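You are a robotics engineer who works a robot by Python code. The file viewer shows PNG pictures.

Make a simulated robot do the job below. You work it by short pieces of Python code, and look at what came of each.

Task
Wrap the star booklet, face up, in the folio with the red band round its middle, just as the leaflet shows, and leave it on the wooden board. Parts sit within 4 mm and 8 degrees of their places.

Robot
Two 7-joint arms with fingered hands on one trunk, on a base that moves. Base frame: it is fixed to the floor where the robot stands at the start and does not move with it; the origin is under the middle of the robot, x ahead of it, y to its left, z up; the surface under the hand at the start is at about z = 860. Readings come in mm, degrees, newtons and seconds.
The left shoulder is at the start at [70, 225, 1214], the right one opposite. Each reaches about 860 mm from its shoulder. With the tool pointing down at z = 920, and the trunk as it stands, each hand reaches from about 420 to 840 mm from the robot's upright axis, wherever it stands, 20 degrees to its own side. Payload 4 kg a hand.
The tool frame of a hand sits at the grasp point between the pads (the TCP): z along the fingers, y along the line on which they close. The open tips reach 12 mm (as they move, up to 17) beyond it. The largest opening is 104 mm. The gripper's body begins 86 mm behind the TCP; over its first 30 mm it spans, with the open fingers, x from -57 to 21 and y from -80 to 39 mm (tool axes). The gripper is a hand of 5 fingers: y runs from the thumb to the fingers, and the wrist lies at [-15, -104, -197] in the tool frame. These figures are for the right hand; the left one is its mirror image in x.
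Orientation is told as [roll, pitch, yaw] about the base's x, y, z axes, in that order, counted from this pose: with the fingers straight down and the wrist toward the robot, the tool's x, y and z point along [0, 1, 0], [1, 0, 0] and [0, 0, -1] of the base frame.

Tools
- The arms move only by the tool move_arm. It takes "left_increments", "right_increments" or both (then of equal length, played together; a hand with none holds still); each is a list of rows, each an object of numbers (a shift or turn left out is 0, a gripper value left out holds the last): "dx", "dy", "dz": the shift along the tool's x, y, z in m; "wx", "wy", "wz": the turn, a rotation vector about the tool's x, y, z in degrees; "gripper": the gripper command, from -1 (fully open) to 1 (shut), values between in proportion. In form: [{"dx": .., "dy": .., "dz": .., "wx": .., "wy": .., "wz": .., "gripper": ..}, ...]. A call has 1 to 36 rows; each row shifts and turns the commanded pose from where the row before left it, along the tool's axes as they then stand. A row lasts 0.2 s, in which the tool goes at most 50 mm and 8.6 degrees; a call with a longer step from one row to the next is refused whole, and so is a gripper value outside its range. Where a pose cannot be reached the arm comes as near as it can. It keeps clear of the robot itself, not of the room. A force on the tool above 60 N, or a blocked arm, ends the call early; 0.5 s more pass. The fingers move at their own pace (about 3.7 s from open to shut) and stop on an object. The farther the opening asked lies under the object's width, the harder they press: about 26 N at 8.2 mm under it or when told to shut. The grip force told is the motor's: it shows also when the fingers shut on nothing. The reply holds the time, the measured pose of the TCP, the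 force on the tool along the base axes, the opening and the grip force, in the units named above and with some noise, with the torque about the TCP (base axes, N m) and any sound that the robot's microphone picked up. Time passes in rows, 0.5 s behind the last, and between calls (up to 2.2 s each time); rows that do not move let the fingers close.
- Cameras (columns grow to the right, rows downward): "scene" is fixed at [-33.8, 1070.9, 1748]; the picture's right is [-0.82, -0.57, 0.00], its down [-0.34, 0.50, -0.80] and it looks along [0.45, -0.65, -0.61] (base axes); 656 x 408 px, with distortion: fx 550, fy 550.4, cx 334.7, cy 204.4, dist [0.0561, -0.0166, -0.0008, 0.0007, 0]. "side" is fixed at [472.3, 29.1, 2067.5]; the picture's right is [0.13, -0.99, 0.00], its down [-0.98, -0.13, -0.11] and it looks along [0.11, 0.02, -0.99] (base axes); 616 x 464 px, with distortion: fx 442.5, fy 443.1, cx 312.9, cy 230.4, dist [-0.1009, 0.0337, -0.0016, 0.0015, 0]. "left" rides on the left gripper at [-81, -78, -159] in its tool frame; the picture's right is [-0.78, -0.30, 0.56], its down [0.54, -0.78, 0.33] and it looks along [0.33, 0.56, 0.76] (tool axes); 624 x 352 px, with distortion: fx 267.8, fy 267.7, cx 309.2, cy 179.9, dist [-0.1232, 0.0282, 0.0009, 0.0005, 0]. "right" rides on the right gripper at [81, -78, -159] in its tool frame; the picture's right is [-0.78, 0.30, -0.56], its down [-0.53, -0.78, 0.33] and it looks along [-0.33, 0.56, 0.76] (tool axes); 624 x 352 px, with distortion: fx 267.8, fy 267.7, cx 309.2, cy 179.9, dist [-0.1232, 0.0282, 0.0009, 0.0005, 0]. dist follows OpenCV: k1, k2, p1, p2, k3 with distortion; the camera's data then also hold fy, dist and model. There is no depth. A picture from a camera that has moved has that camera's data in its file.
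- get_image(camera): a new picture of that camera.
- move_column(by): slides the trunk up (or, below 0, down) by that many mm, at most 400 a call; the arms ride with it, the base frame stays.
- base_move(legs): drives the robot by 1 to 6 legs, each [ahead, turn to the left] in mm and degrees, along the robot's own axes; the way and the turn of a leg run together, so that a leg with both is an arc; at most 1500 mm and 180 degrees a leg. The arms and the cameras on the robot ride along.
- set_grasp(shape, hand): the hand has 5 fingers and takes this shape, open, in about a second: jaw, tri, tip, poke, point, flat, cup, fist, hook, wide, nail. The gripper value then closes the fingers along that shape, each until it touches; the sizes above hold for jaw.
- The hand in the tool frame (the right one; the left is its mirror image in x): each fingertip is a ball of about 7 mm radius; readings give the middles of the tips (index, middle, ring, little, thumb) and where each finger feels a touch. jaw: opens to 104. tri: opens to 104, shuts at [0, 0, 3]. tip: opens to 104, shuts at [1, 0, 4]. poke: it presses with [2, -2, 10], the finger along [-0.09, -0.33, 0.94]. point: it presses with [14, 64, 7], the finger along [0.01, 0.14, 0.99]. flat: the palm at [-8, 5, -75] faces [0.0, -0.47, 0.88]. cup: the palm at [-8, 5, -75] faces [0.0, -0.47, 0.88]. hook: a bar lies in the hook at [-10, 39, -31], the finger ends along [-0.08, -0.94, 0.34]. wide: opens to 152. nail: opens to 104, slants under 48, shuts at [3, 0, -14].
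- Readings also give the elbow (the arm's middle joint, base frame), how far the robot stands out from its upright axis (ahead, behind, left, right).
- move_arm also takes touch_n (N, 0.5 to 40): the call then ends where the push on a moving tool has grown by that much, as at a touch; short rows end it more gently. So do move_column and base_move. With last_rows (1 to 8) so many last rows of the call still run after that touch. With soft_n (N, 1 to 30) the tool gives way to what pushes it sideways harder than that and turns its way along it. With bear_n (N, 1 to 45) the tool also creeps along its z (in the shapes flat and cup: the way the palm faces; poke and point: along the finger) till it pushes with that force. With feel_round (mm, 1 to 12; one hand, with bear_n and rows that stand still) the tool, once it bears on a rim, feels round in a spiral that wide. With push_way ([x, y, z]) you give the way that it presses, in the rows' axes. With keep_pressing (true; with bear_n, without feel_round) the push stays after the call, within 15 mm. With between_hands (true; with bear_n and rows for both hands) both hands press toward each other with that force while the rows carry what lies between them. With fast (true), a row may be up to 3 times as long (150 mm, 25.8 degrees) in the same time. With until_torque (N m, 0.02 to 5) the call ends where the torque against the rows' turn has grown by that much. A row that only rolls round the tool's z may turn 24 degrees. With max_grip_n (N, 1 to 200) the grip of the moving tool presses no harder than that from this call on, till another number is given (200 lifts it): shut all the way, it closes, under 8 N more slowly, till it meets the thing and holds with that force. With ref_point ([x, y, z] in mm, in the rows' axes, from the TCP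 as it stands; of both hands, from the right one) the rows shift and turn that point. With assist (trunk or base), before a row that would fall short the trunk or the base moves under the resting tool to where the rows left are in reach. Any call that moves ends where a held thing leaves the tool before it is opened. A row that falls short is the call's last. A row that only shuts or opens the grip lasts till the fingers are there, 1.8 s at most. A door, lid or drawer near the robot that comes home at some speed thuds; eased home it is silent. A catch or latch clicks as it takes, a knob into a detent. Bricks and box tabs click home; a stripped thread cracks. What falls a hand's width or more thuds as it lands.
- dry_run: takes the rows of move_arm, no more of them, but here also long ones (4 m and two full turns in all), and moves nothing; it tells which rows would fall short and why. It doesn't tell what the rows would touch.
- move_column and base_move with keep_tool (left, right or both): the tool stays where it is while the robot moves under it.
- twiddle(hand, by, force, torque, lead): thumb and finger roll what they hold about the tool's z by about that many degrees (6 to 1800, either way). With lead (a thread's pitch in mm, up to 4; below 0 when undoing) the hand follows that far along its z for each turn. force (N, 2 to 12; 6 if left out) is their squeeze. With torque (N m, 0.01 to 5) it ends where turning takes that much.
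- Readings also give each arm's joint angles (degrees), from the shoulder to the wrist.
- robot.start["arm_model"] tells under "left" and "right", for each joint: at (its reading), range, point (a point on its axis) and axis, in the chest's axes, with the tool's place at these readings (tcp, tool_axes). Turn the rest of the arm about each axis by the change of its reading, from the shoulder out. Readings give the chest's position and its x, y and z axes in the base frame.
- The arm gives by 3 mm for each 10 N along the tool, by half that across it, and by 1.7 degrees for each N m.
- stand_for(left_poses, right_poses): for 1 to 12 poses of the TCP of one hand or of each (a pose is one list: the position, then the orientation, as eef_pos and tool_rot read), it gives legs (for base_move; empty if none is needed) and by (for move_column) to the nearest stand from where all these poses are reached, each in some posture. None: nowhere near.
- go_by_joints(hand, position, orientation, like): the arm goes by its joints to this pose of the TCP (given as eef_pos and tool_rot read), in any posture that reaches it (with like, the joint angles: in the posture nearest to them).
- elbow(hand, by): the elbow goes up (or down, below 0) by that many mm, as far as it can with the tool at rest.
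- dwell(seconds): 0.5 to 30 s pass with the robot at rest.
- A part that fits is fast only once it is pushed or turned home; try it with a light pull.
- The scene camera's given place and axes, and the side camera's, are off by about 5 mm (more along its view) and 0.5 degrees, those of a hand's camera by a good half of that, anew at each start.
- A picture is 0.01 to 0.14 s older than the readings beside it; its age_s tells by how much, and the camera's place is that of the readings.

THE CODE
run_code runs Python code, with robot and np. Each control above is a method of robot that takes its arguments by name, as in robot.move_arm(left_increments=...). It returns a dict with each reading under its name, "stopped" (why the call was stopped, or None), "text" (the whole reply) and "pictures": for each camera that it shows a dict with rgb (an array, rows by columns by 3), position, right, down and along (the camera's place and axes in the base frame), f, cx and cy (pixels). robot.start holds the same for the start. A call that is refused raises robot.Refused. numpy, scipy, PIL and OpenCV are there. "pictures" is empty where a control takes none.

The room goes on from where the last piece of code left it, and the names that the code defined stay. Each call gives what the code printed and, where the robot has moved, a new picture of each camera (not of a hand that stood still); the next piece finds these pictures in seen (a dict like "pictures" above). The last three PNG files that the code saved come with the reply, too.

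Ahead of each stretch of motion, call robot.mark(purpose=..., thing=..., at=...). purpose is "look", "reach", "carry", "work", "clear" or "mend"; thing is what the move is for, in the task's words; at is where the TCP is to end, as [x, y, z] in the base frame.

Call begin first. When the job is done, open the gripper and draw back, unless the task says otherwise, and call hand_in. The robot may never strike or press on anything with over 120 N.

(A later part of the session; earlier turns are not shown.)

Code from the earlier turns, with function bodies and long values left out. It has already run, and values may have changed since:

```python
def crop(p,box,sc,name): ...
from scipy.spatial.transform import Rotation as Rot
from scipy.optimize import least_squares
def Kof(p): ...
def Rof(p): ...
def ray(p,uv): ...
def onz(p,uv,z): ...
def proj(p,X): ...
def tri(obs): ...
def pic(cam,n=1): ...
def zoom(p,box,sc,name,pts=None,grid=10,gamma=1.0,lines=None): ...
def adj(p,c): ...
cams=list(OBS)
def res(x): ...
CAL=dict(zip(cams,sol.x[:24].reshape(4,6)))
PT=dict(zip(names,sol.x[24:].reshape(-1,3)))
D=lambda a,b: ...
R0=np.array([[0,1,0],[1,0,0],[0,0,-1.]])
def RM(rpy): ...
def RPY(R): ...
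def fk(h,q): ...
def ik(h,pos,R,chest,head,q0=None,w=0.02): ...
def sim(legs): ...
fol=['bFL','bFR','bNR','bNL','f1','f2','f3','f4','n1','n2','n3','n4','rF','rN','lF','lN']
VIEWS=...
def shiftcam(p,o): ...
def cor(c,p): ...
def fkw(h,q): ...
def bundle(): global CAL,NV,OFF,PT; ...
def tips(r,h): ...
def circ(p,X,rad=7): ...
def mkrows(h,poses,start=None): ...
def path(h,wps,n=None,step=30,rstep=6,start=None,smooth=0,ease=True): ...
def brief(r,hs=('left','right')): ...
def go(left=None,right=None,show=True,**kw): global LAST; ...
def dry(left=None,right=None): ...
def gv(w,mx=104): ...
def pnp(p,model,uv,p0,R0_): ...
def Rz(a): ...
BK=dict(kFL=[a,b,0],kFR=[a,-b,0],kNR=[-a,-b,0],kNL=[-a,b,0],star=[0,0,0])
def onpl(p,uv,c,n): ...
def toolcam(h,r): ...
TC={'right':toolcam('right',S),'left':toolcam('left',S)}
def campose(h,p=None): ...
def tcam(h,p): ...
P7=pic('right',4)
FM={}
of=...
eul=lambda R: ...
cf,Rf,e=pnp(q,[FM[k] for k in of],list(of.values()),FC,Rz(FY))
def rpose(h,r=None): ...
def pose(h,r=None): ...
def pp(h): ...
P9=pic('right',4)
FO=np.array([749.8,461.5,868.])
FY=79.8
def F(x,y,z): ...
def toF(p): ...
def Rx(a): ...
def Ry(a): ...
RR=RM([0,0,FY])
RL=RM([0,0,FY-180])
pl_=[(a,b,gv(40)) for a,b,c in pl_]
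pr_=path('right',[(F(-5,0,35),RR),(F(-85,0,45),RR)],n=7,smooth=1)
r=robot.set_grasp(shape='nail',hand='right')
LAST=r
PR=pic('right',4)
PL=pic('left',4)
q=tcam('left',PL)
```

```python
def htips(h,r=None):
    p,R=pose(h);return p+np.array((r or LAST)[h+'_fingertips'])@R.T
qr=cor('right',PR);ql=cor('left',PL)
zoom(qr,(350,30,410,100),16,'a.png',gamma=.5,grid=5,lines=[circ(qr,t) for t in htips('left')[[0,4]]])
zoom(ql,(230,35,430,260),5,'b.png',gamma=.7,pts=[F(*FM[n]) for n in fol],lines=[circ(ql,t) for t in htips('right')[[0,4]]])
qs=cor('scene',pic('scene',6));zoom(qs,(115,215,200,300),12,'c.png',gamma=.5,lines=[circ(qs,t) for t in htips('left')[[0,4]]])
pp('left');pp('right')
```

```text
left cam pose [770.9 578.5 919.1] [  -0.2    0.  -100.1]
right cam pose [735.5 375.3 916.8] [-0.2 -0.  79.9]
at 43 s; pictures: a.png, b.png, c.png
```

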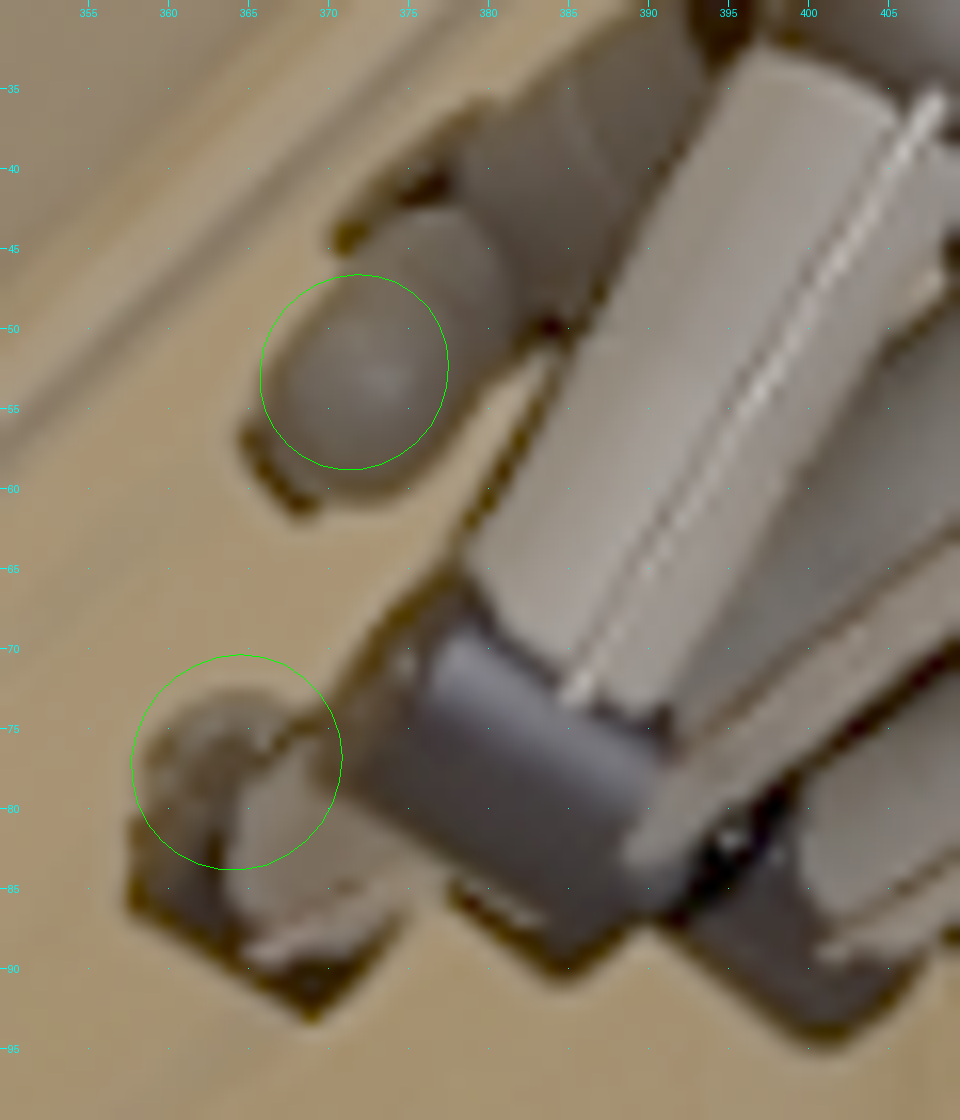

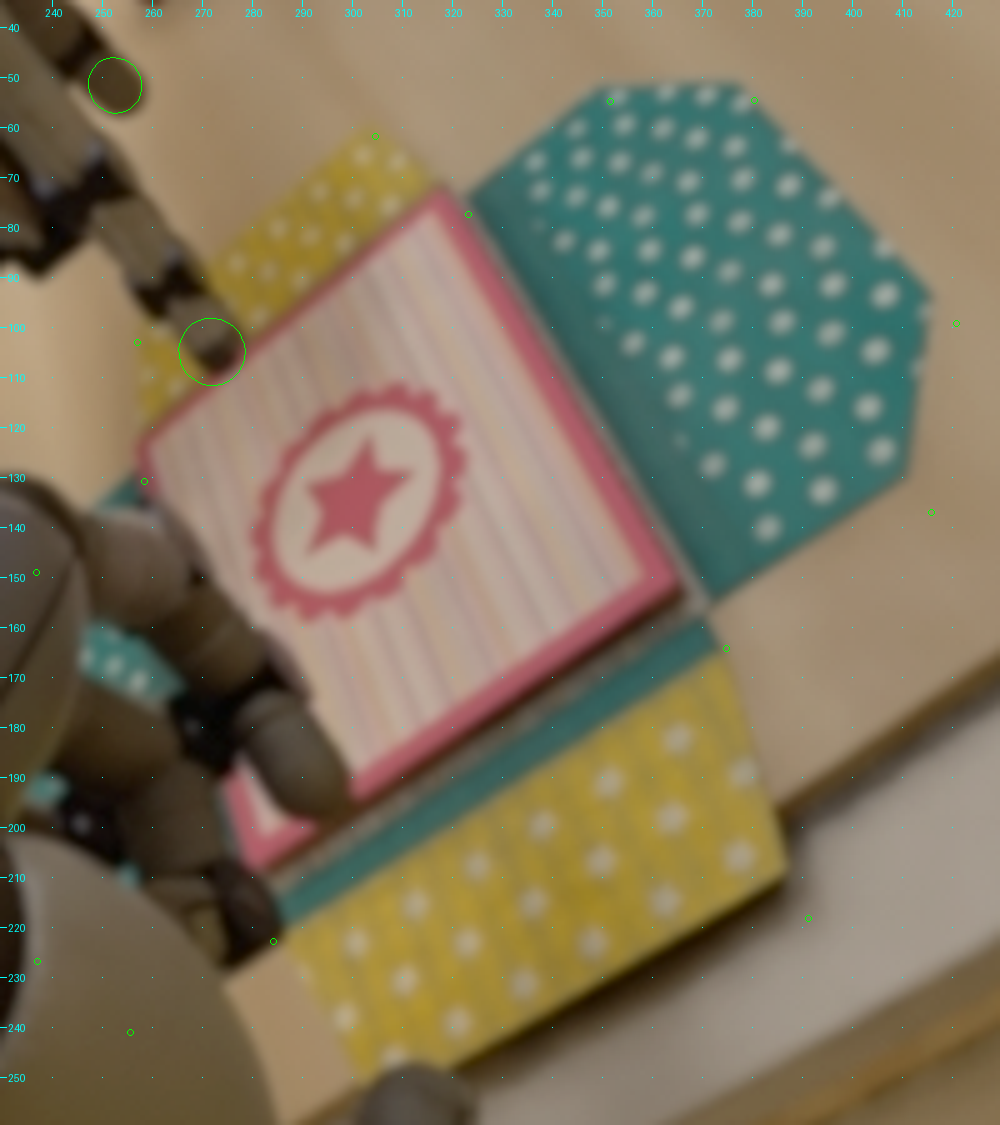

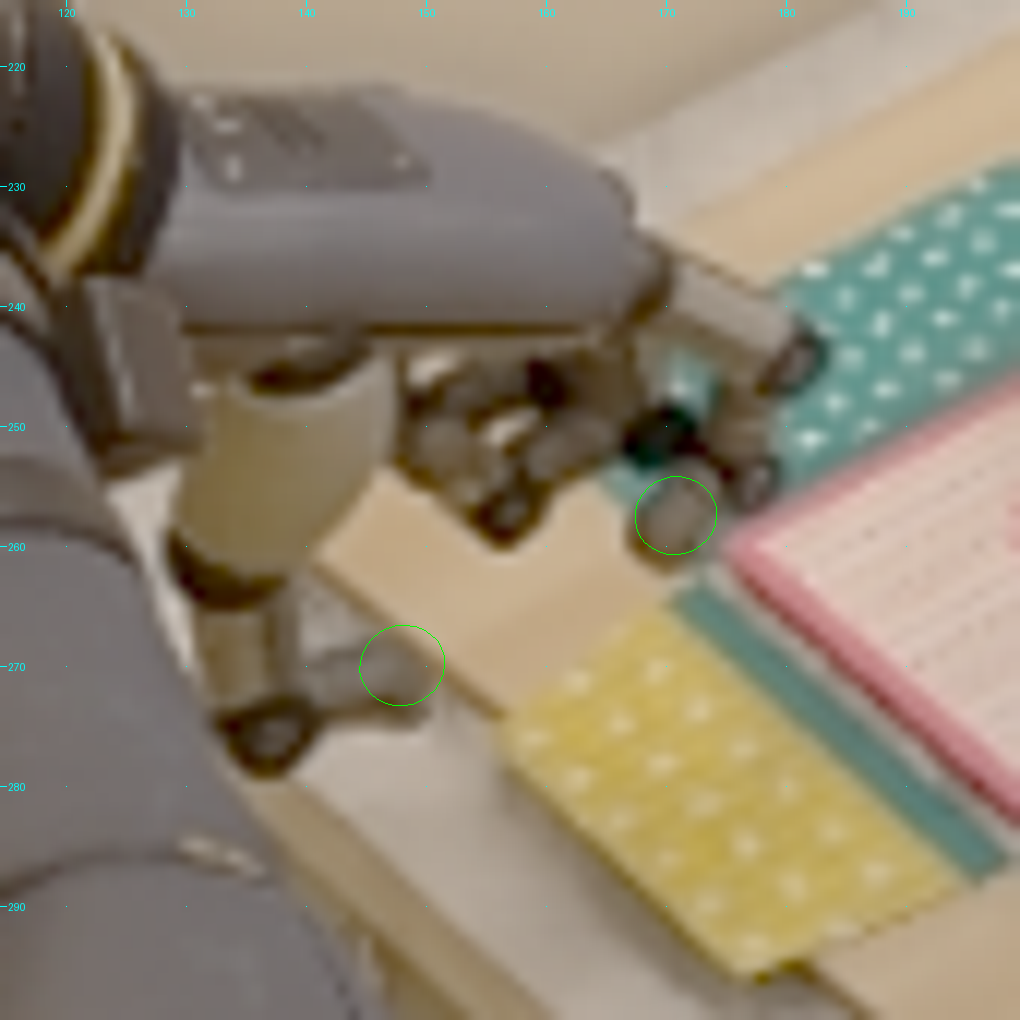

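```python
VIEWS+=[('right',P7,1,of),
('left',PL,1,dict(bNL=(371.3,156.7),n1=(411.3,130.3),n2=(416.3,92.9),n3=(377.3,50.9),n4=(349.1,51.9),bNR=(322.7,73.9),lN=(387.7,208.3),rN=(303.9,59.1),B_NL=(358.7,149.3),B_NR=(316.3,75.3),B_S=(300.3,134.8))),
('right',PR,1,dict(bNL=(285.9,92.3),bNR=(229.3,191.3),n1=(256.9,69.3),n2=(225.1,70.3),lN=(306.9,74.5),lF=(356.9,117.5),B_NL=(291.3,98.3),B_NR=(242.1,187.3),B_S=(307.3,162.5))),
('right',P9,1,dict(bNL=(279.75,121.75),bNR=(188.75,288.5),n1=(237.75,90.25),n2=(190.75,94),n3=(112,182),n4=(116.75,252.5),lN=(308.25,94.25),f3=(399.5,334.25),B_NL=(286.5,130.5),B_NR=(208,281.75),B_S=(307.9,226.65)))]
HELD=dict(kFL=(290,126.25),kNL=(211.75,280.25),kNR=(341.75,338.25),kFR=(375.25,188.5),star=(313.6,224.1))
def bundle():
    global CAL,PT,OFF,NV
    names=sorted({n for v in VIEWS for n in v[3] if sum(n in w[3] for w in VIEWS)>=2})
    X0=np.array([tri([(v[1],v[3][n]) for v in VIEWS if n in v[3]])[0] for n in names]);nv=len(VIEWS);I=names.index
    def res(x):
        C=dict(zip(cams,x[:24].reshape(4,6)));o=x[24:27];N=x[27:27+6*nv].reshape(nv,6);X=x[27+6*nv:-6].reshape(-1,3);hb=x[-6:];r=[]
        for k,(c,p,st,ob) in enumerate(VIEWS):
            q=adj(p,C[c]+N[k])
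            if st!=1:q=shiftcam(q,o)
            idx=[j for j,n in enumerate(names) if n in ob]
            r+=list(((proj(q,X[idx])-np.array([ob[names[j]] for j in idx]))/0.4).ravel())
            r+=list(N[k]/([.8,.8,.8,.12,.12,.12] if st!=2 else [.1,.1,.1,.01,.01,.01]))
        for c in cams:
            s=1 if c in('side','scene') else .6
            r+=list(C[c]/(s*np.array([3.5,3.5,7,.4,.4,.4])))
        r+=list(o/[2,2,.2])
        zf=np.array([X[I(n),2] for n in fol]);r+=list((zf-zf.mean())/0.3)
        zk=np.array([X[I(n),2] for n in ['kFL','kFR','kNL','kNR']]);r+=list((zk-zk.mean())/0.2)
        Xh=np.array([BK[k] for k in HELD])*0.994@(Rot.from_rotvec(hb[3:]).as_matrix()@R0.T).T+hb[:3]
        r+=list(((proj(adj(TC['right'],C['right']),Xh)-np.array(list(HELD.values())))/.4).ravel())
        r+=[(hb[1]-.35)/.5,(hb[2]+10.3)/.8]
        return np.array(r)
    sol=least_squares(res,np.r_[np.zeros(27+6*nv),X0.ravel(),0,0,-10,0,0,0],loss='soft_l1',f_scale=2,x_scale='jac')
    CAL=dict(zip(cams,sol.x[:24].reshape(4,6)));OFF=sol.x[24:27];NV=sol.x[27:27+6*nv].reshape(nv,6);PT=dict(zip(names,sol.x[27+6*nv:-6].reshape(-1,3)))
    print({k:np.round(v,2).tolist() for k,v in CAL.items()},np.round(OFF,2).tolist(),np.sqrt(np.mean(sol.fun**2)),sol.x[-6:]);print(np.round(NV,2).tolist())
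bundle()
FC=np.mean([PT[n] for n in fol],0);d=sum(PT[n]*np.sign(FM[n][0]) for n in fol);print(FC,np.degrees(np.arctan2(d[1],d[0])))
for n in fol+['B_NL','B_NR','B_S']: print(n,Rz(79.8).T@(PT[n]-FC))
for n in ['star','tFL','tFR','tNL','tNR','uNL','uNR']: print(n,PT[n])
```

```text
{'side': [-0.78, -1.16, 6.35, 0.17, 0.16, 0.19], 'scene': [2.76, -1.98, 9.16, -0.01, 0.47, 0.15], 'left': [1.39, 2.14, -2.5, -0.13, 0.13, 0.02], 'right': [-0.8, 0.65, -5.9, -0.14, 0.01, -0.08]} [1.09, 0.14, 0.09] 0.6209255221080475 [  1.5  -0.  -10.5  -0.   -0.    0. ]
[[-0.0, -0.0, 0.0, 0.0, 0.0, 0.0], [0.0, -0.0, 0.0, -0.0, 0.0, 0.0], [0.06, -0.28, 0.21, -0.02, -0.01, 0.01], [-0.15, -0.09, -0.37, 0.06, 0.01, -0.05], [0.15, -0.01, 0.08, 0.0, -0.02, 0.06], [-0.07, -0.11, 0.21, -0.01, 0.03, 0.0], [0.19, 0.32, -0.32, -0.01, 0.03, -0.05], [-0.11, 0.48, 0.43, -0.01, 0.02, -0.01], [0.2, 0.72, -0.54, -0.0, 0.01, -0.01], [-0.7, -0.39, -0.21, 0.03, 0.01, -0.03], [0.29, 0.43, -0.38, -0.05, -0.04, 0.07]]
[747.2 458.5 870.3] 80.0444812764752
bFL [ 70.1 -53.8  -0. ]
bFR [-70.  -54.8   0.1]
bNR [-70.2  54.2  -0.1]
bNL [69.9 54.5 -0.2]
f1 [ 70.4 -95.    0. ]
f2 [  40.5 -118.5    0. ]
f3 [ -39.6 -119.1    0.2]
f4 [-69.4 -96.6  -0. ]
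n1 [70.  95.7 -0. ]
n2 [ 39.6 119.3   0.2]
n3 [-40.2 119.2  -0. ]
n4 [-70.1  95.6   0. ]
rF [-120.8  -44.5   -0. ]
rN [-121.3   43.4   -0.1]
lF [120.5 -44.3  -0.1]
lN [120.6  44.5  -0. ]
B_NL [59.8 47.9  6.9]
B_NR [-63.7  47.9   7.9]
B_S [-1.3  1.   6.6]
star [567.5  80.  891. ]
tFL [700.5 195.7 909.7]
tFR [704.  180.7 909. ]
tNL [586.2 174.6 912.3]
tNR [590.  159.7 910.3]
uNL [587.1 174.8 870.8]
uNR [590.4 159.9 868.9]
at 43 s; pictures: none, as the robot has not moved
```

```python
FO=np.array([747.2,458.5,870.]);FY=79.9;RR=RM([0,0,FY]);RL=RM([0,0,FY-180])
for grp,m in ((['bFL','bFR','bNL','bNR'],[70.05,54.35,0]),(['f1','f4','n1','n4'],[70.05,95.7,0]),(['f2','f3','n2','n3'],[40,119.15,0]),(['rF','rN','lF','lN'],[120.8,44.2,0])):
    for n in grp: FM[n]=np.sign(FM[n])*m
qr=cor('right',PR);ql=cor('left',PL);qs=cor('scene',pic('scene',6));p,R=pose('left')
T=lambda X:R.T@(X-p)
for nm,ob in dict(IP=[(qs,(136.7,275.5)),(ql,(323,288))],ball=[(qs,(147,271)),(ql,(312.5,259)),(qr,(372,54.5))],iDIP=[(qs,(176.5,254.5)),(qr,(366,84.5))],iPIP=[(qs,(180.5,245)),(qr,(381,77))],mDIP=[(qs,(156.5,257)),(ql,(277,216))]).items():
    X,e=tri(ob);print(nm,T(X),e)
print('nail',T(tri([(qs,(149.8,273.7)),(qr,(366.3,59.3))])[0]),T(onpl(qr,(366.3,59.3),p,R[:,0])),T(onpl(qr,(372,54.5),p,R[:,0])))
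for uv in [(386,196.5),(429,166.5),(287,259.5),(301,251)]: print('board edge',toF(onz(ql,uv,869)))
for uv in [(429,217),(350,256)]: print('table edge',toF(onz(ql,uv,862)))
zoom(tcam('right',PR),(255,270,325,335),14,'a.png',gamma=.5,grid=5,lines=[circ(tcam('right',PR),np.array(LAST['right_fingertips'][4]),8.2)])
```

```text
IP [ -4.6 -49.7 -20.5] [1.6, 1.6]
ball [ -1.  -27.7 -14.9] [0.3, 0.1, 0.3]
iDIP [ -0.8  42.  -18. ] [1.9, 1.9]
iPIP [ -2.4  54.3 -40.4] [3.5, 3.5]
mDIP [  2.9   1.1 -33.7] [0.6, 0.6]
nail [ -2.5 -24.4  -6.6] [ -0.  -31.7  -3.7] [ -0.  -30.6 -13.8]
board edge [109.5  47.9  -1. ]
board edge [106.7  90.   -1. ]
board edge [113.6 -64.6  -1. ]
board edge [113.2 -46.6  -1. ]
table edge [140.3  68.6  -8. ]
table edge [137.2  -5.1  -8. ]
at 46 s; pictures: a.png
```

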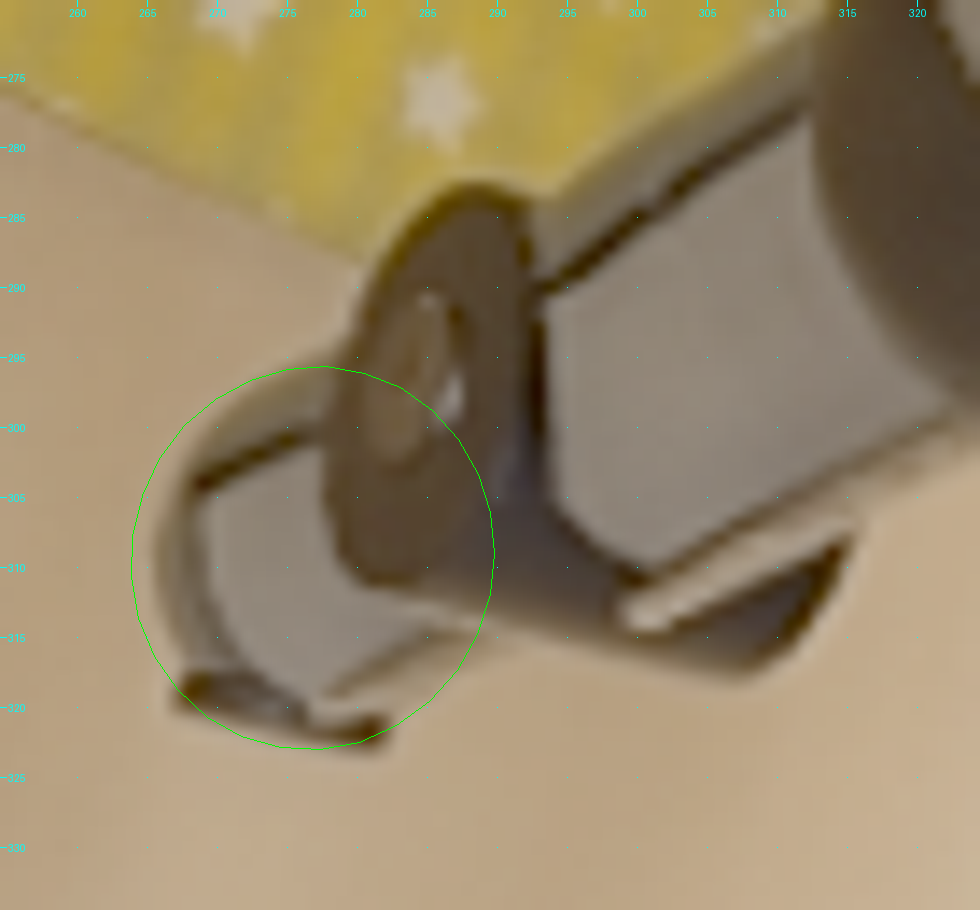

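```python
TH=np.array([0,-28,-14.7]);IX=np.array([0,26.5,-14.3])
def at(pt,R,off=TH,g=None): return (np.array(pt)-R@off,R,g)
RL15=RL@Rx(-15)
pl_=path('left',[at(F(138,0,6),RL15)],n=12)
pr_=[(a,b,gv(40)) for a,b,c in path('right',[(F(-106,0,30),RR),(F(-107,0,14),RR)],n=12)]
robot.mark(purpose='reach',thing='left short flap of the folio',at=pl_[-1][0].tolist())
r=go(left=pl_,right=pr_)
robot.mark(purpose='reach',thing='folio, to steady it',at=F(-107,0,-6).tolist())
r=go(right=[dict(dz=.005)]*3+[dict(dz=.001)]*9,touch_n=2.5)
print(toF(pose('right')[0]),toF(htips('right')[[0,4]]),toF(htips('left')[[0,4]]))
def both(br=(200,30,440,330),bl=(220,60,440,320),s=4,g=.7,pts=None,n=3):
    global PR,PL,qr,ql
    PR=pic('right',n);PL=pic('left',n);qr=cor('right',PR);ql=cor('left',PL)
    pts=[F(*FM[k]) for k in fol] if pts is None else (pts if len(pts) else None)
    zoom(qr,br,s,'a.png',gamma=g,pts=pts);zoom(ql,bl,s,'b.png',gamma=g,pts=pts)
both()
```

```text
t 50.9 stopped None
   left_eef_pos: [765.7, 563.5, 866.1]
   left_tool_rot: [0.1, -15.3, -100.3]
   left_ft_force: [-0.5, 0.2, -0.2]
   left_grip_width: 40.9
   left_grip_force: 0.1
   left_fingertips: [[-0.7, 26.3, -14.3], [9.0, -3.7, -47.3], [24.9, -6.7, -54.6], [36.6, -7.6, -61.4], [-1.2, -28.0, -14.6]]
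   left_joint angles: [51.4, 24.9, -31.4, 48.7, 91.3, -88.1, -86.9]
   right_eef_pos: [728.6, 353.1, 883.0]
   right_tool_rot: [-0.3, -0.1, 80.0]
   right_ft_force: [0.7, 0.2, 0.4]
   right_grip_width: 40.2
   right_grip_force: 0.1
   right_fingertips: [[1.1, 27.3, -14.6], [-9.8, -4.2, -47.0], [-24.4, -7.4, -54.8], [-36.0, -8.7, -62.6], [2.4, -27.7, -15.2]]
   right_joint angles: [58.4, 13.3, -51.7, 60.3, 79.1, -76.0, -57.6]
   left joints allow a turn about the tool's z of: [30.0, -240.0]
   right joints allow a turn about the tool's z of: [160.0, -40.0]
t 52.7 stopped stopped in row 7 (right hand): the force on the tool changed by as much as was asked; the commanded pose now lies on the row's line, as far along as the tool got
   right_eef_pos: [728.2, 354.1, 866.1]
   right_tool_rot: [-0.3, -0.2, 80.0]
   right_ft_force: [-0.2, -0.7, 1.3]
   right_grip_width: 40.3
   right_grip_force: 0.0
   right_fingertips: [[1.5, 27.2, -14.0], [-9.8, -4.2, -47.0], [-24.4, -7.4, -54.8], [-36.0, -8.7, -62.6], [2.4, -27.7, -15.2]]
   right_touch: [[1.1, 38.0, -10.9], -, -, -, -]
   right_joint angles: [57.4, 12.8, -51.7, 58.5, 78.8, -74.7, -59.4]
   right joints allow a turn about the tool's z of: [170.0, -30.0]
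   stopped in row 7 (right hand): the force on the tool changed by as much as was asked; the commanded pose now lies on the row's line, as far along as the tool got
[-106.8   -1.3   -4.9] [[ -79.6    0.2    9.1]
 [-134.5    1.2   10.3]] [[ 84.5   0.7  17.4]
 [137.1   1.    3.6]]
at 53 s; pictures: scene, right, left, side, a.png, b.png
```

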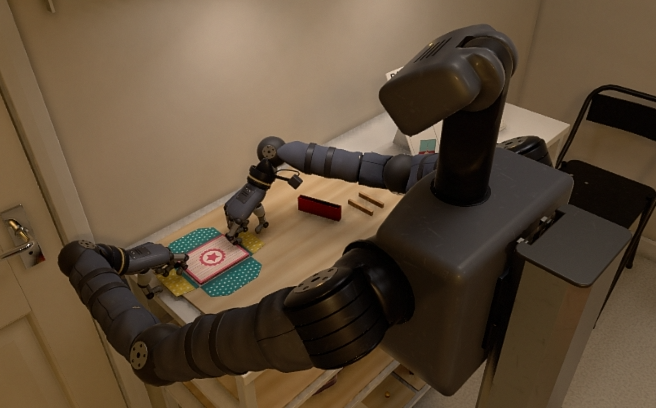

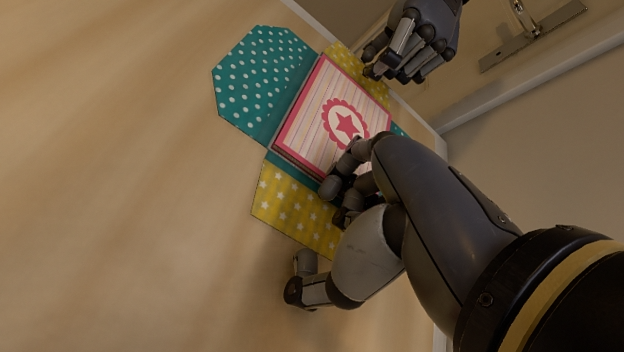

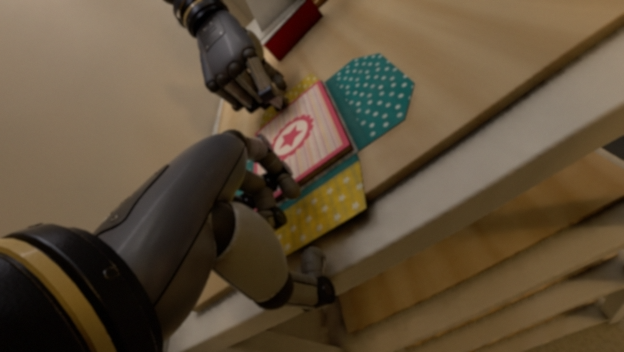

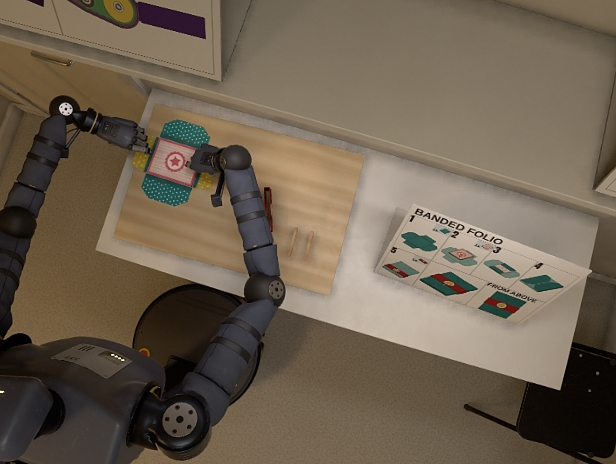

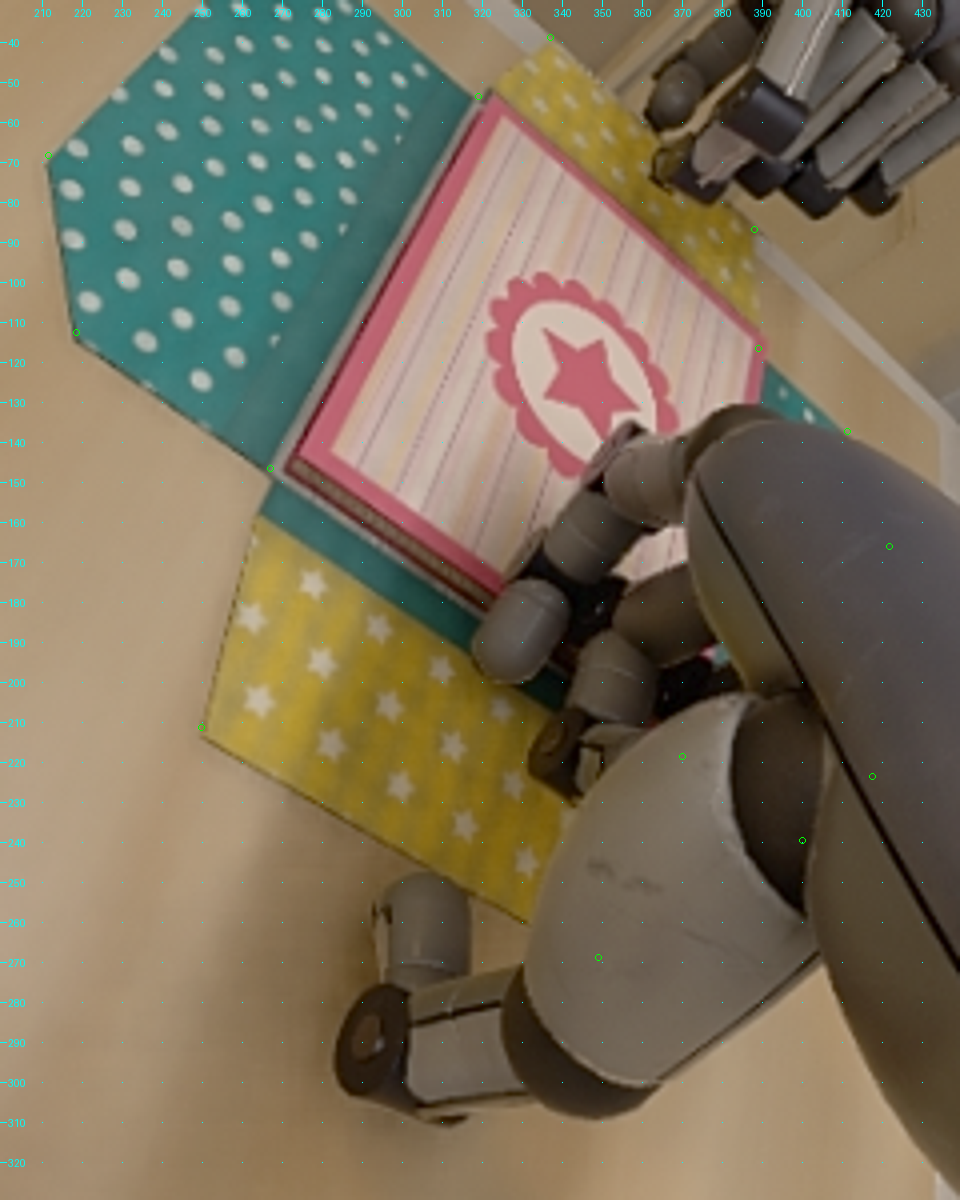

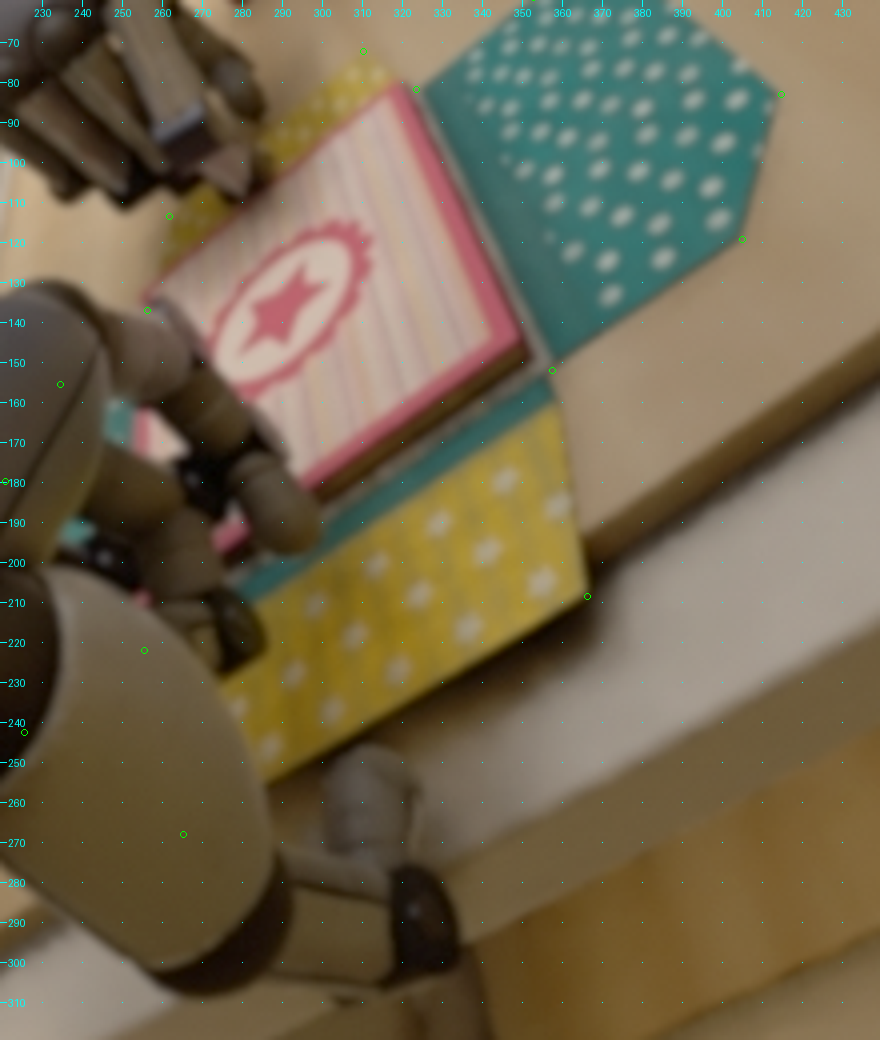

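```python
def wrows(h,ds,g=None):
    # shifts given in folio frame, mm
    R=pose(h)[1];out=[]
    for d in ds:
        t=R.T@Rz(FY)@np.array(d,float)/1000;out.append(dict(dx=float(t[0]),dy=float(t[1]),dz=float(t[2])))
        if g is not None: out[-1]['gripper']=g
    return out
def st(h): 
    print(h,'TCP',toF(pose(h)[0]),'index',toF(htips(h)[0]),'thumb',toF(htips(h)[4]))
    t=LAST.get(h+'_touch')
    if t is not None:
        p,R=pose(h);print('  touch',[None if (x is None or isinstance(x,str) or len(x)!=3) else toF(p+R@np.array(x,float)) for x in t])
robot.mark(purpose='work',thing='folio, to steady it',at=F(-107,0,-6).tolist())
r=go(right=[dict(dx=0.)]*3,bear_n=2.5,keep_pressing=True);st('right')
robot.mark(purpose='reach',thing='left short flap of the folio',at=at(F(133,0,0),RL15)[0].tolist())
r=go(left=wrows('left',[[-3,0,-.5]]+[[0,0,-1]]*7),touch_n=2);st('left')
```

```text
t 53.5 stopped None
   right_eef_pos: [727.2, 353.8, 866.0]
   right_tool_rot: [-0.3, -0.2, 80.0]
   right_ft_force: [-0.1, -1.5, 1.5]
   right_mean force: [-0.05, -0.82, 1.22]
   right_still pressing with: 2.5
   right_grip_width: 41.0
   right_grip_force: 0.0
   right_fingertips: [[0.6, 27.2, -13.8], [-9.8, -4.2, -47.0], [-24.4, -7.4, -54.8], [-36.0, -8.7, -62.6], [2.4, -27.7, -15.2]]
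   right_touch: [[0.8, 38.1, -11.2], -, -, -, -]
   right_joint angles: [57.3, 12.7, -51.7, 58.6, 78.8, -74.6, -59.3]
   right joints allow a turn about the tool's z of: [170.0, -30.0]
right TCP [-105.5    1.3   -5.6] index [-78.4   1.9   8.2] thumb [-133.3    3.7    9.5]
  touch [array([-67.4,   2.1,   5.7]), None, None, None, None]
t 56.0 stopped stopped in row 8 (left hand): the force on the tool changed by as much as was asked; the commanded pose now lies on the row's line, as far along as the tool got
   left_eef_pos: [764.6, 561.5, 861.3]
   left_tool_rot: [0.2, -15.2, -100.3]
   left_ft_force: [-1.3, -0.2, 1.2]
   left_grip_width: 40.8
   left_grip_force: 0.0
   left_fingertips: [[-0.7, 26.3, -14.3], [9.0, -3.7, -47.3], [24.9, -6.7, -54.6], [36.6, -7.6, -61.4], [-1.2, -28.0, -14.6]]
   left_touch: [-, -, -, -, [1.3, -38.1, -8.8]]
   left_joint angles: [51.2, 24.4, -31.5, 48.2, 90.9, -87.6, -87.4]
   left joints allow a turn about the tool's z of: [30.0, -240.0]
   stopped in row 8 (left hand): the force on the tool changed by as much as was asked; the commanded pose now lies on the row's line, as far along as the tool got
left TCP [103.1   0.3  -9.2] index [81.4  1.1 11.4] thumb [133.9   1.4  -2.3]
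  touch [None, None, None, None, array([142.2,  -1.1, -10.5])]
at 56 s; pictures: scene, left, side
```

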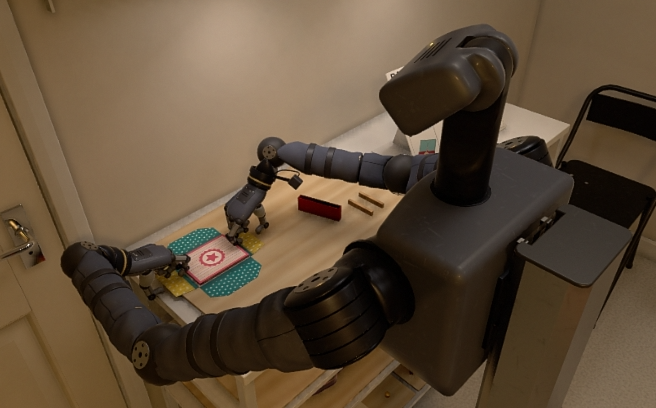

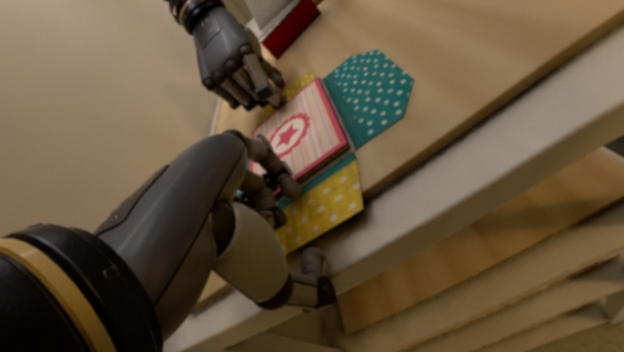

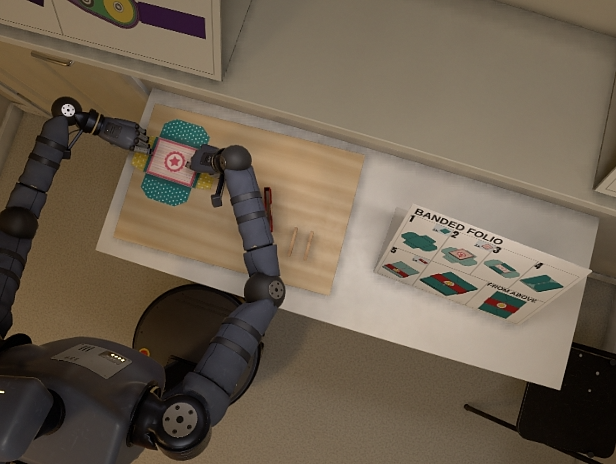

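```python
robot.mark(purpose='work',thing='left short flap of the folio',at=at(F(45,0,18),RL15)[0].tolist())
r=go(left=wrows('left',[[-2,0,.5],[-2,0,0],[-1.2,0,0]]));st('left')
both(br=(300,20,420,130),bl=(240,130,400,310),s=6)
```

```text
t 57.0 stopped None
   left_eef_pos: [764.4, 555.0, 861.0]
   left_tool_rot: [0.2, -15.2, -100.3]
   left_ft_force: [0.1, -0.3, 0.4]
   left_grip_width: 40.8
   left_grip_force: 0.1
   left_fingertips: [[-0.7, 26.3, -14.3], [9.0, -3.7, -47.3], [24.9, -6.7, -54.6], [36.6, -7.6, -61.4], [-1.2, -28.4, -14.7]]
   left_joint angles: [51.0, 24.1, -31.6, 48.7, 90.7, -87.3, -86.9]
   left joints allow a turn about the tool's z of: [30.0, -240.0]
left TCP [98.2 -0.  -7.1] index [76.5  0.8 13.5] thumb [129.4   1.1  -0.3]
at 57 s; pictures: scene, left, side, a.png, b.png
```

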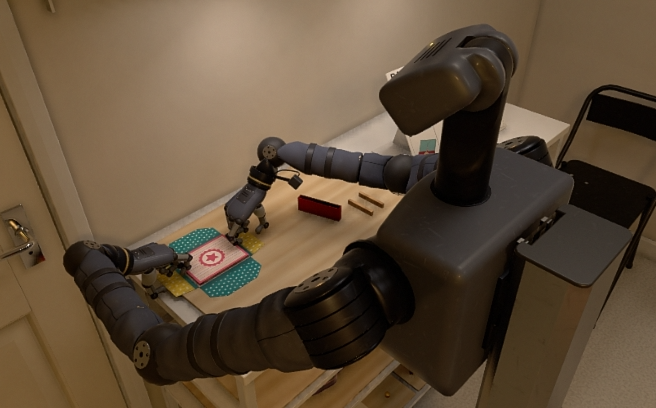

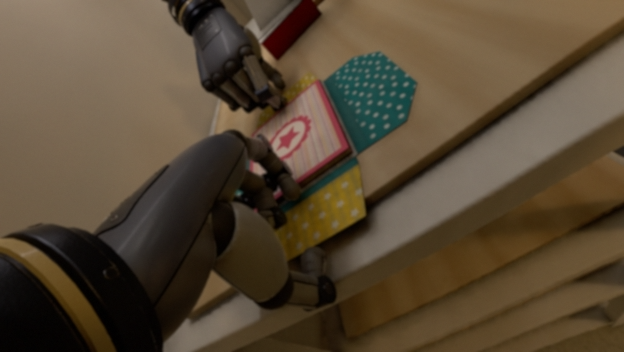

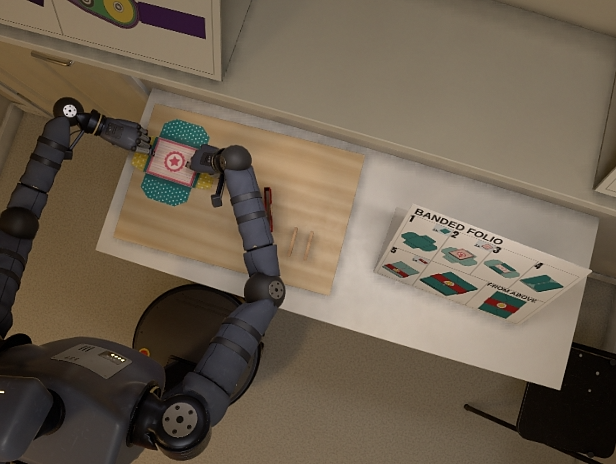

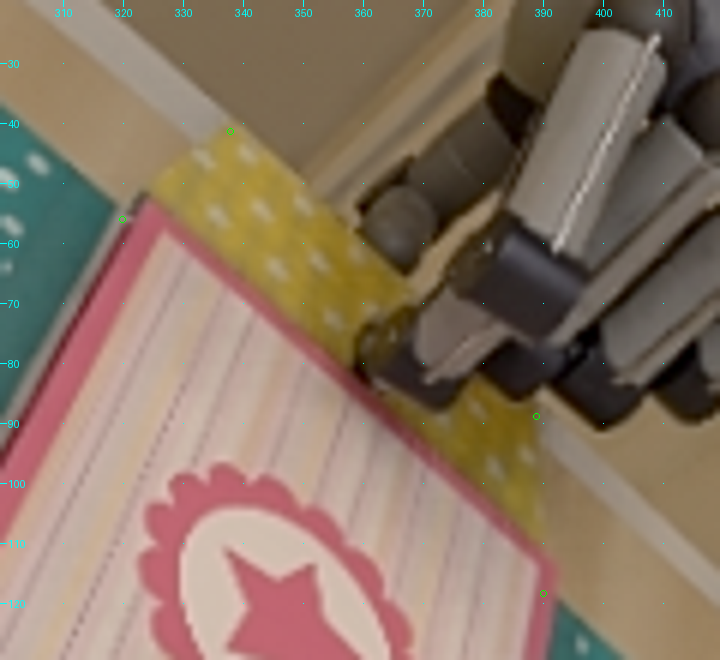

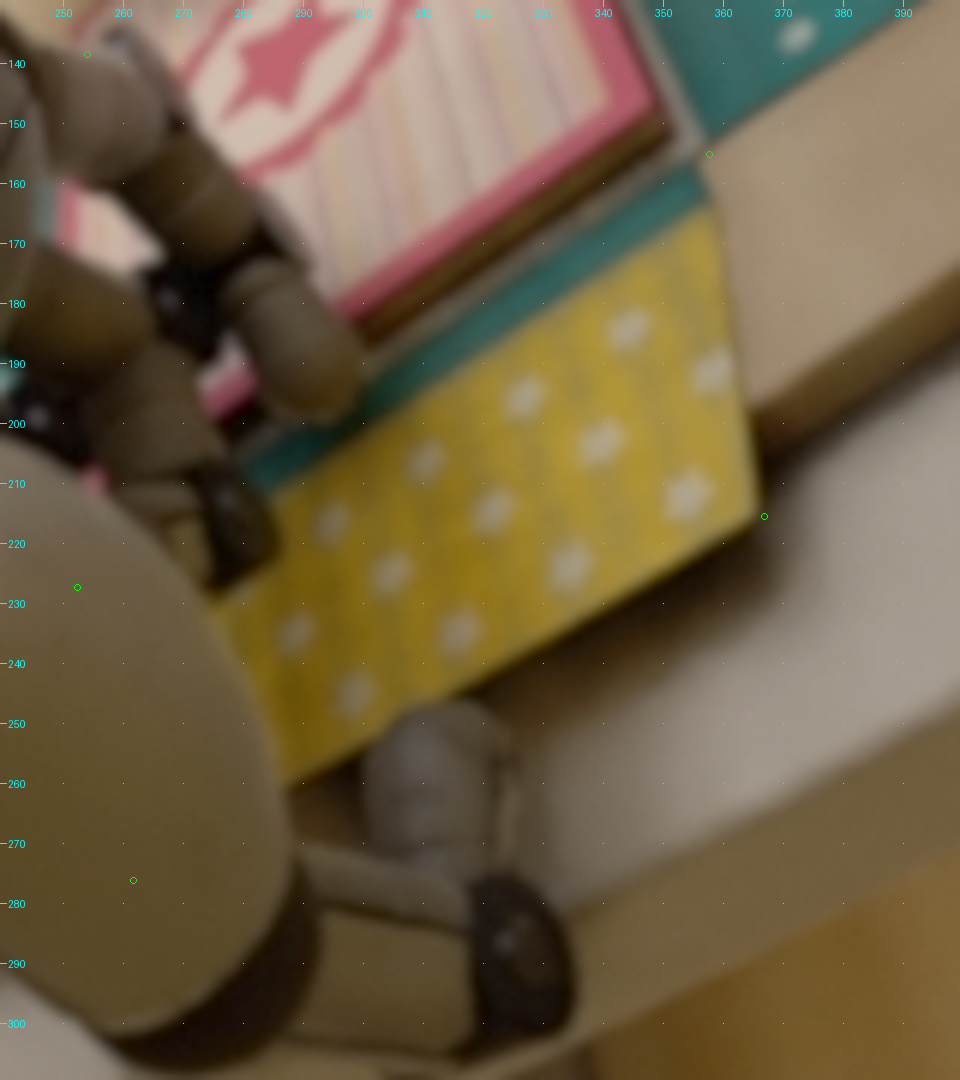

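```python
r=go(left=wrows('left',[[-1.5,0,0],[-.5,0,1],[-.6,0,2.5],[-.7,0,3],[-.8,0,3]]),show=('left','right'));st('left')
both(br=(300,20,420,130),bl=(240,130,400,310),s=6)
```

```text
t 58.3 stopped None
   left_eef_pos: [763.4, 552.2, 870.8]
   left_tool_rot: [0.2, -15.3, -100.3]
   left_ft_force: [-0.1, 2.5, 0.5]
   left_grip_width: 41.0
   left_grip_force: 0.0
   left_fingertips: [[-0.7, 26.3, -14.3], [9.0, -3.7, -47.3], [24.9, -6.7, -54.6], [36.6, -7.6, -61.4], [-1.5, -29.2, -14.4]]
   left_touch: [-, -, -, -, [-1.9, -21.7, -15.2]]
   left_joint angles: [51.0, 24.3, -31.4, 50.6, 90.7, -87.6, -85.0]
   right_eef_pos: [727.7, 353.7, 865.8]
   right_tool_rot: [0.0, -0.2, 80.0]
   right_ft_force: [-0.4, -0.7, 2.5]
   right_still pressing with: 2.5
   right_grip_width: 40.3
   right_grip_force: 0.1
   right_fingertips: [[0.4, 26.9, -13.8], [-9.8, -4.2, -47.0], [-24.4, -7.4, -54.8], [-36.0, -8.7, -62.6], [2.4, -27.7, -15.2]]
   right_touch: [[1.9, 38.3, -11.7], -, -, -, -]
   right_joint angles: [57.2, 12.8, -51.6, 58.4, 79.0, -74.8, -59.4]
   left joints allow a turn about the tool's z of: [30.0, -170.0]
left TCP [93.3 -0.2  0. ] index [71.7  0.6 20.7] thumb [125.3   1.2   6.3]
  touch [None, None, None, None, array([118.3,   1.7,   9.1])]
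at 58 s; pictures: scene, left, side, a.png, b.png
```

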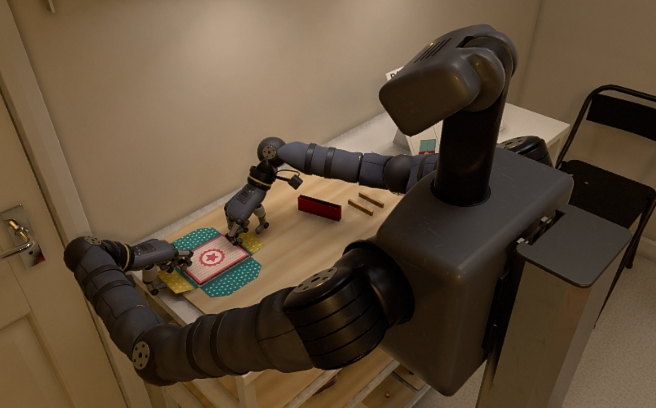

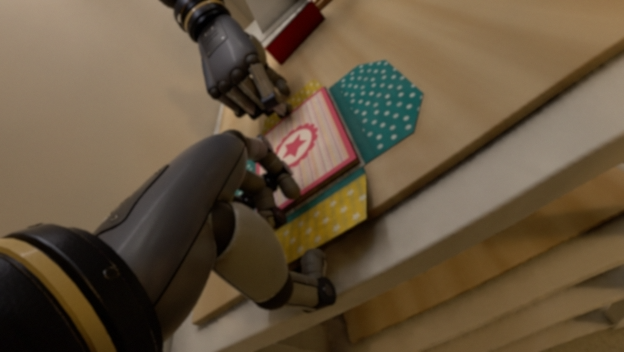

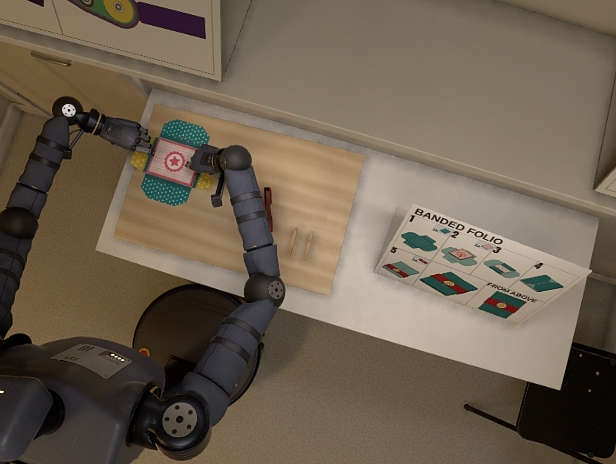

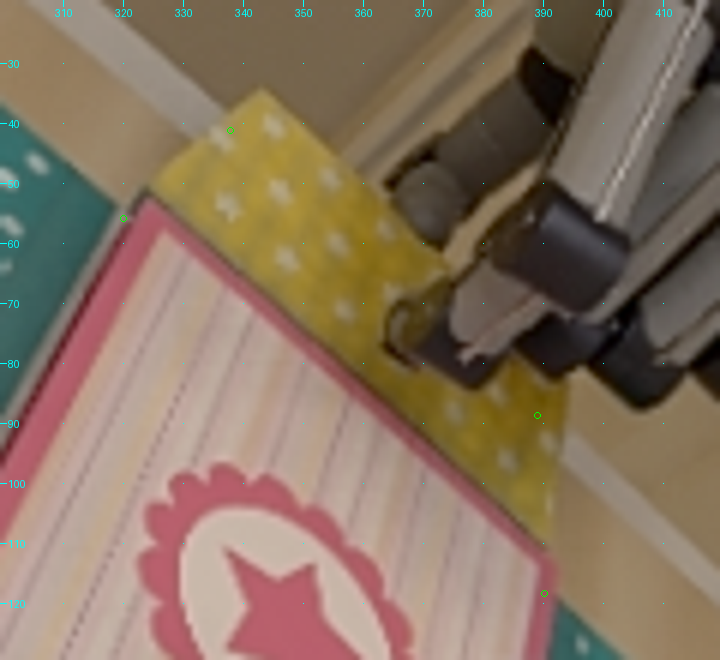

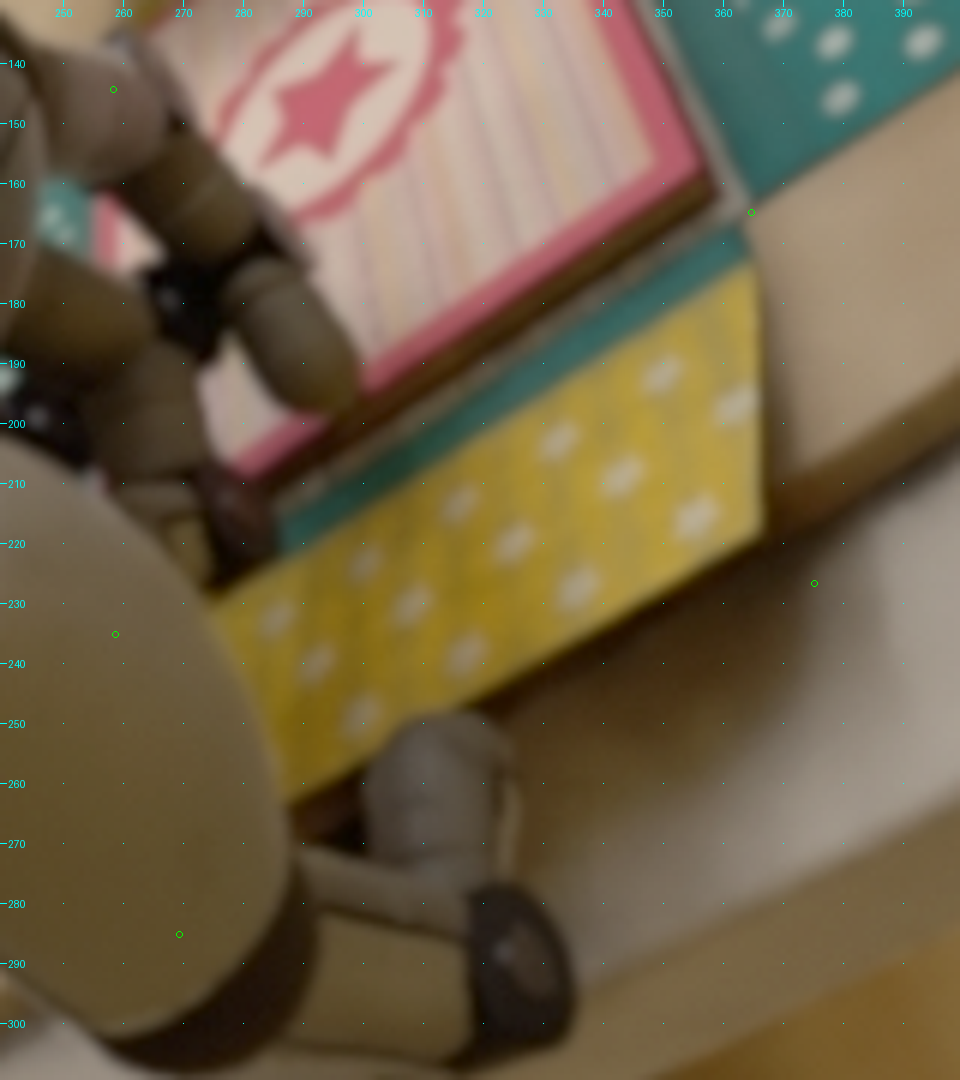

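```python
pts_=np.array([(126.5,8),(125.7,12),(124.4,15.9),(122.7,20),(120.6,23.9),(118.3,27.6),(115.6,31.1),(112.6,34.3),(109.2,37.2),(105.5,39),(101,40),(94,41),(86,42),(78,42),(70,42)])
d=np.diff(pts_,axis=0)
r=go(left=wrows('left',[[a,0,b] for a,b in d]),show=('left','right'));st('left')
both(br=(200,0,480,270),bl=(220,60,460,320))
```

```text
t 61.5 stopped None
   left_eef_pos: [754.2, 497.6, 904.6]
   left_tool_rot: [0.1, -15.2, -100.3]
   left_ft_force: [0.1, -0.1, 0.0]
   left_grip_width: 41.0
   left_grip_force: 0.0
   left_fingertips: [[-0.7, 26.3, -14.3], [9.0, -3.7, -47.3], [24.9, -6.7, -54.6], [36.6, -7.6, -61.4], [-2.6, -28.5, -15.1]]
   left_touch: [-, -, -, -, [-1.7, -22.9, -6.5]]
   left_joint angles: [51.5, 21.4, -32.2, 58.6, 88.6, -85.8, -75.1]
   right_eef_pos: [727.6, 353.4, 865.7]
   right_tool_rot: [0.0, -0.2, 80.0]
   right_ft_force: [1.0, -0.6, 2.2]
   right_still pressing with: 2.5
   right_grip_width: 41.0
   right_grip_force: 0.1
   right_fingertips: [[0.4, 26.9, -13.8], [-9.8, -4.2, -47.0], [-24.4, -7.4, -54.8], [-36.0, -8.7, -62.6], [2.4, -27.7, -15.2]]
   right_touch: [[1.0, 40.0, -12.0], -, -, -, -]
   right_joint angles: [57.2, 12.8, -51.6, 58.4, 78.9, -74.8, -59.4]
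   left joints allow a turn about the tool's z of: [40.0, -160.0]
left TCP [38.1 -0.7 34.1] index [16.4  0.1 54.8] thumb [69.5  1.9 41.3]
  touch [None, None, None, None, array([61.9,  1. , 34.4])]
at 61 s; pictures: scene, left, side, a.png, b.png
```

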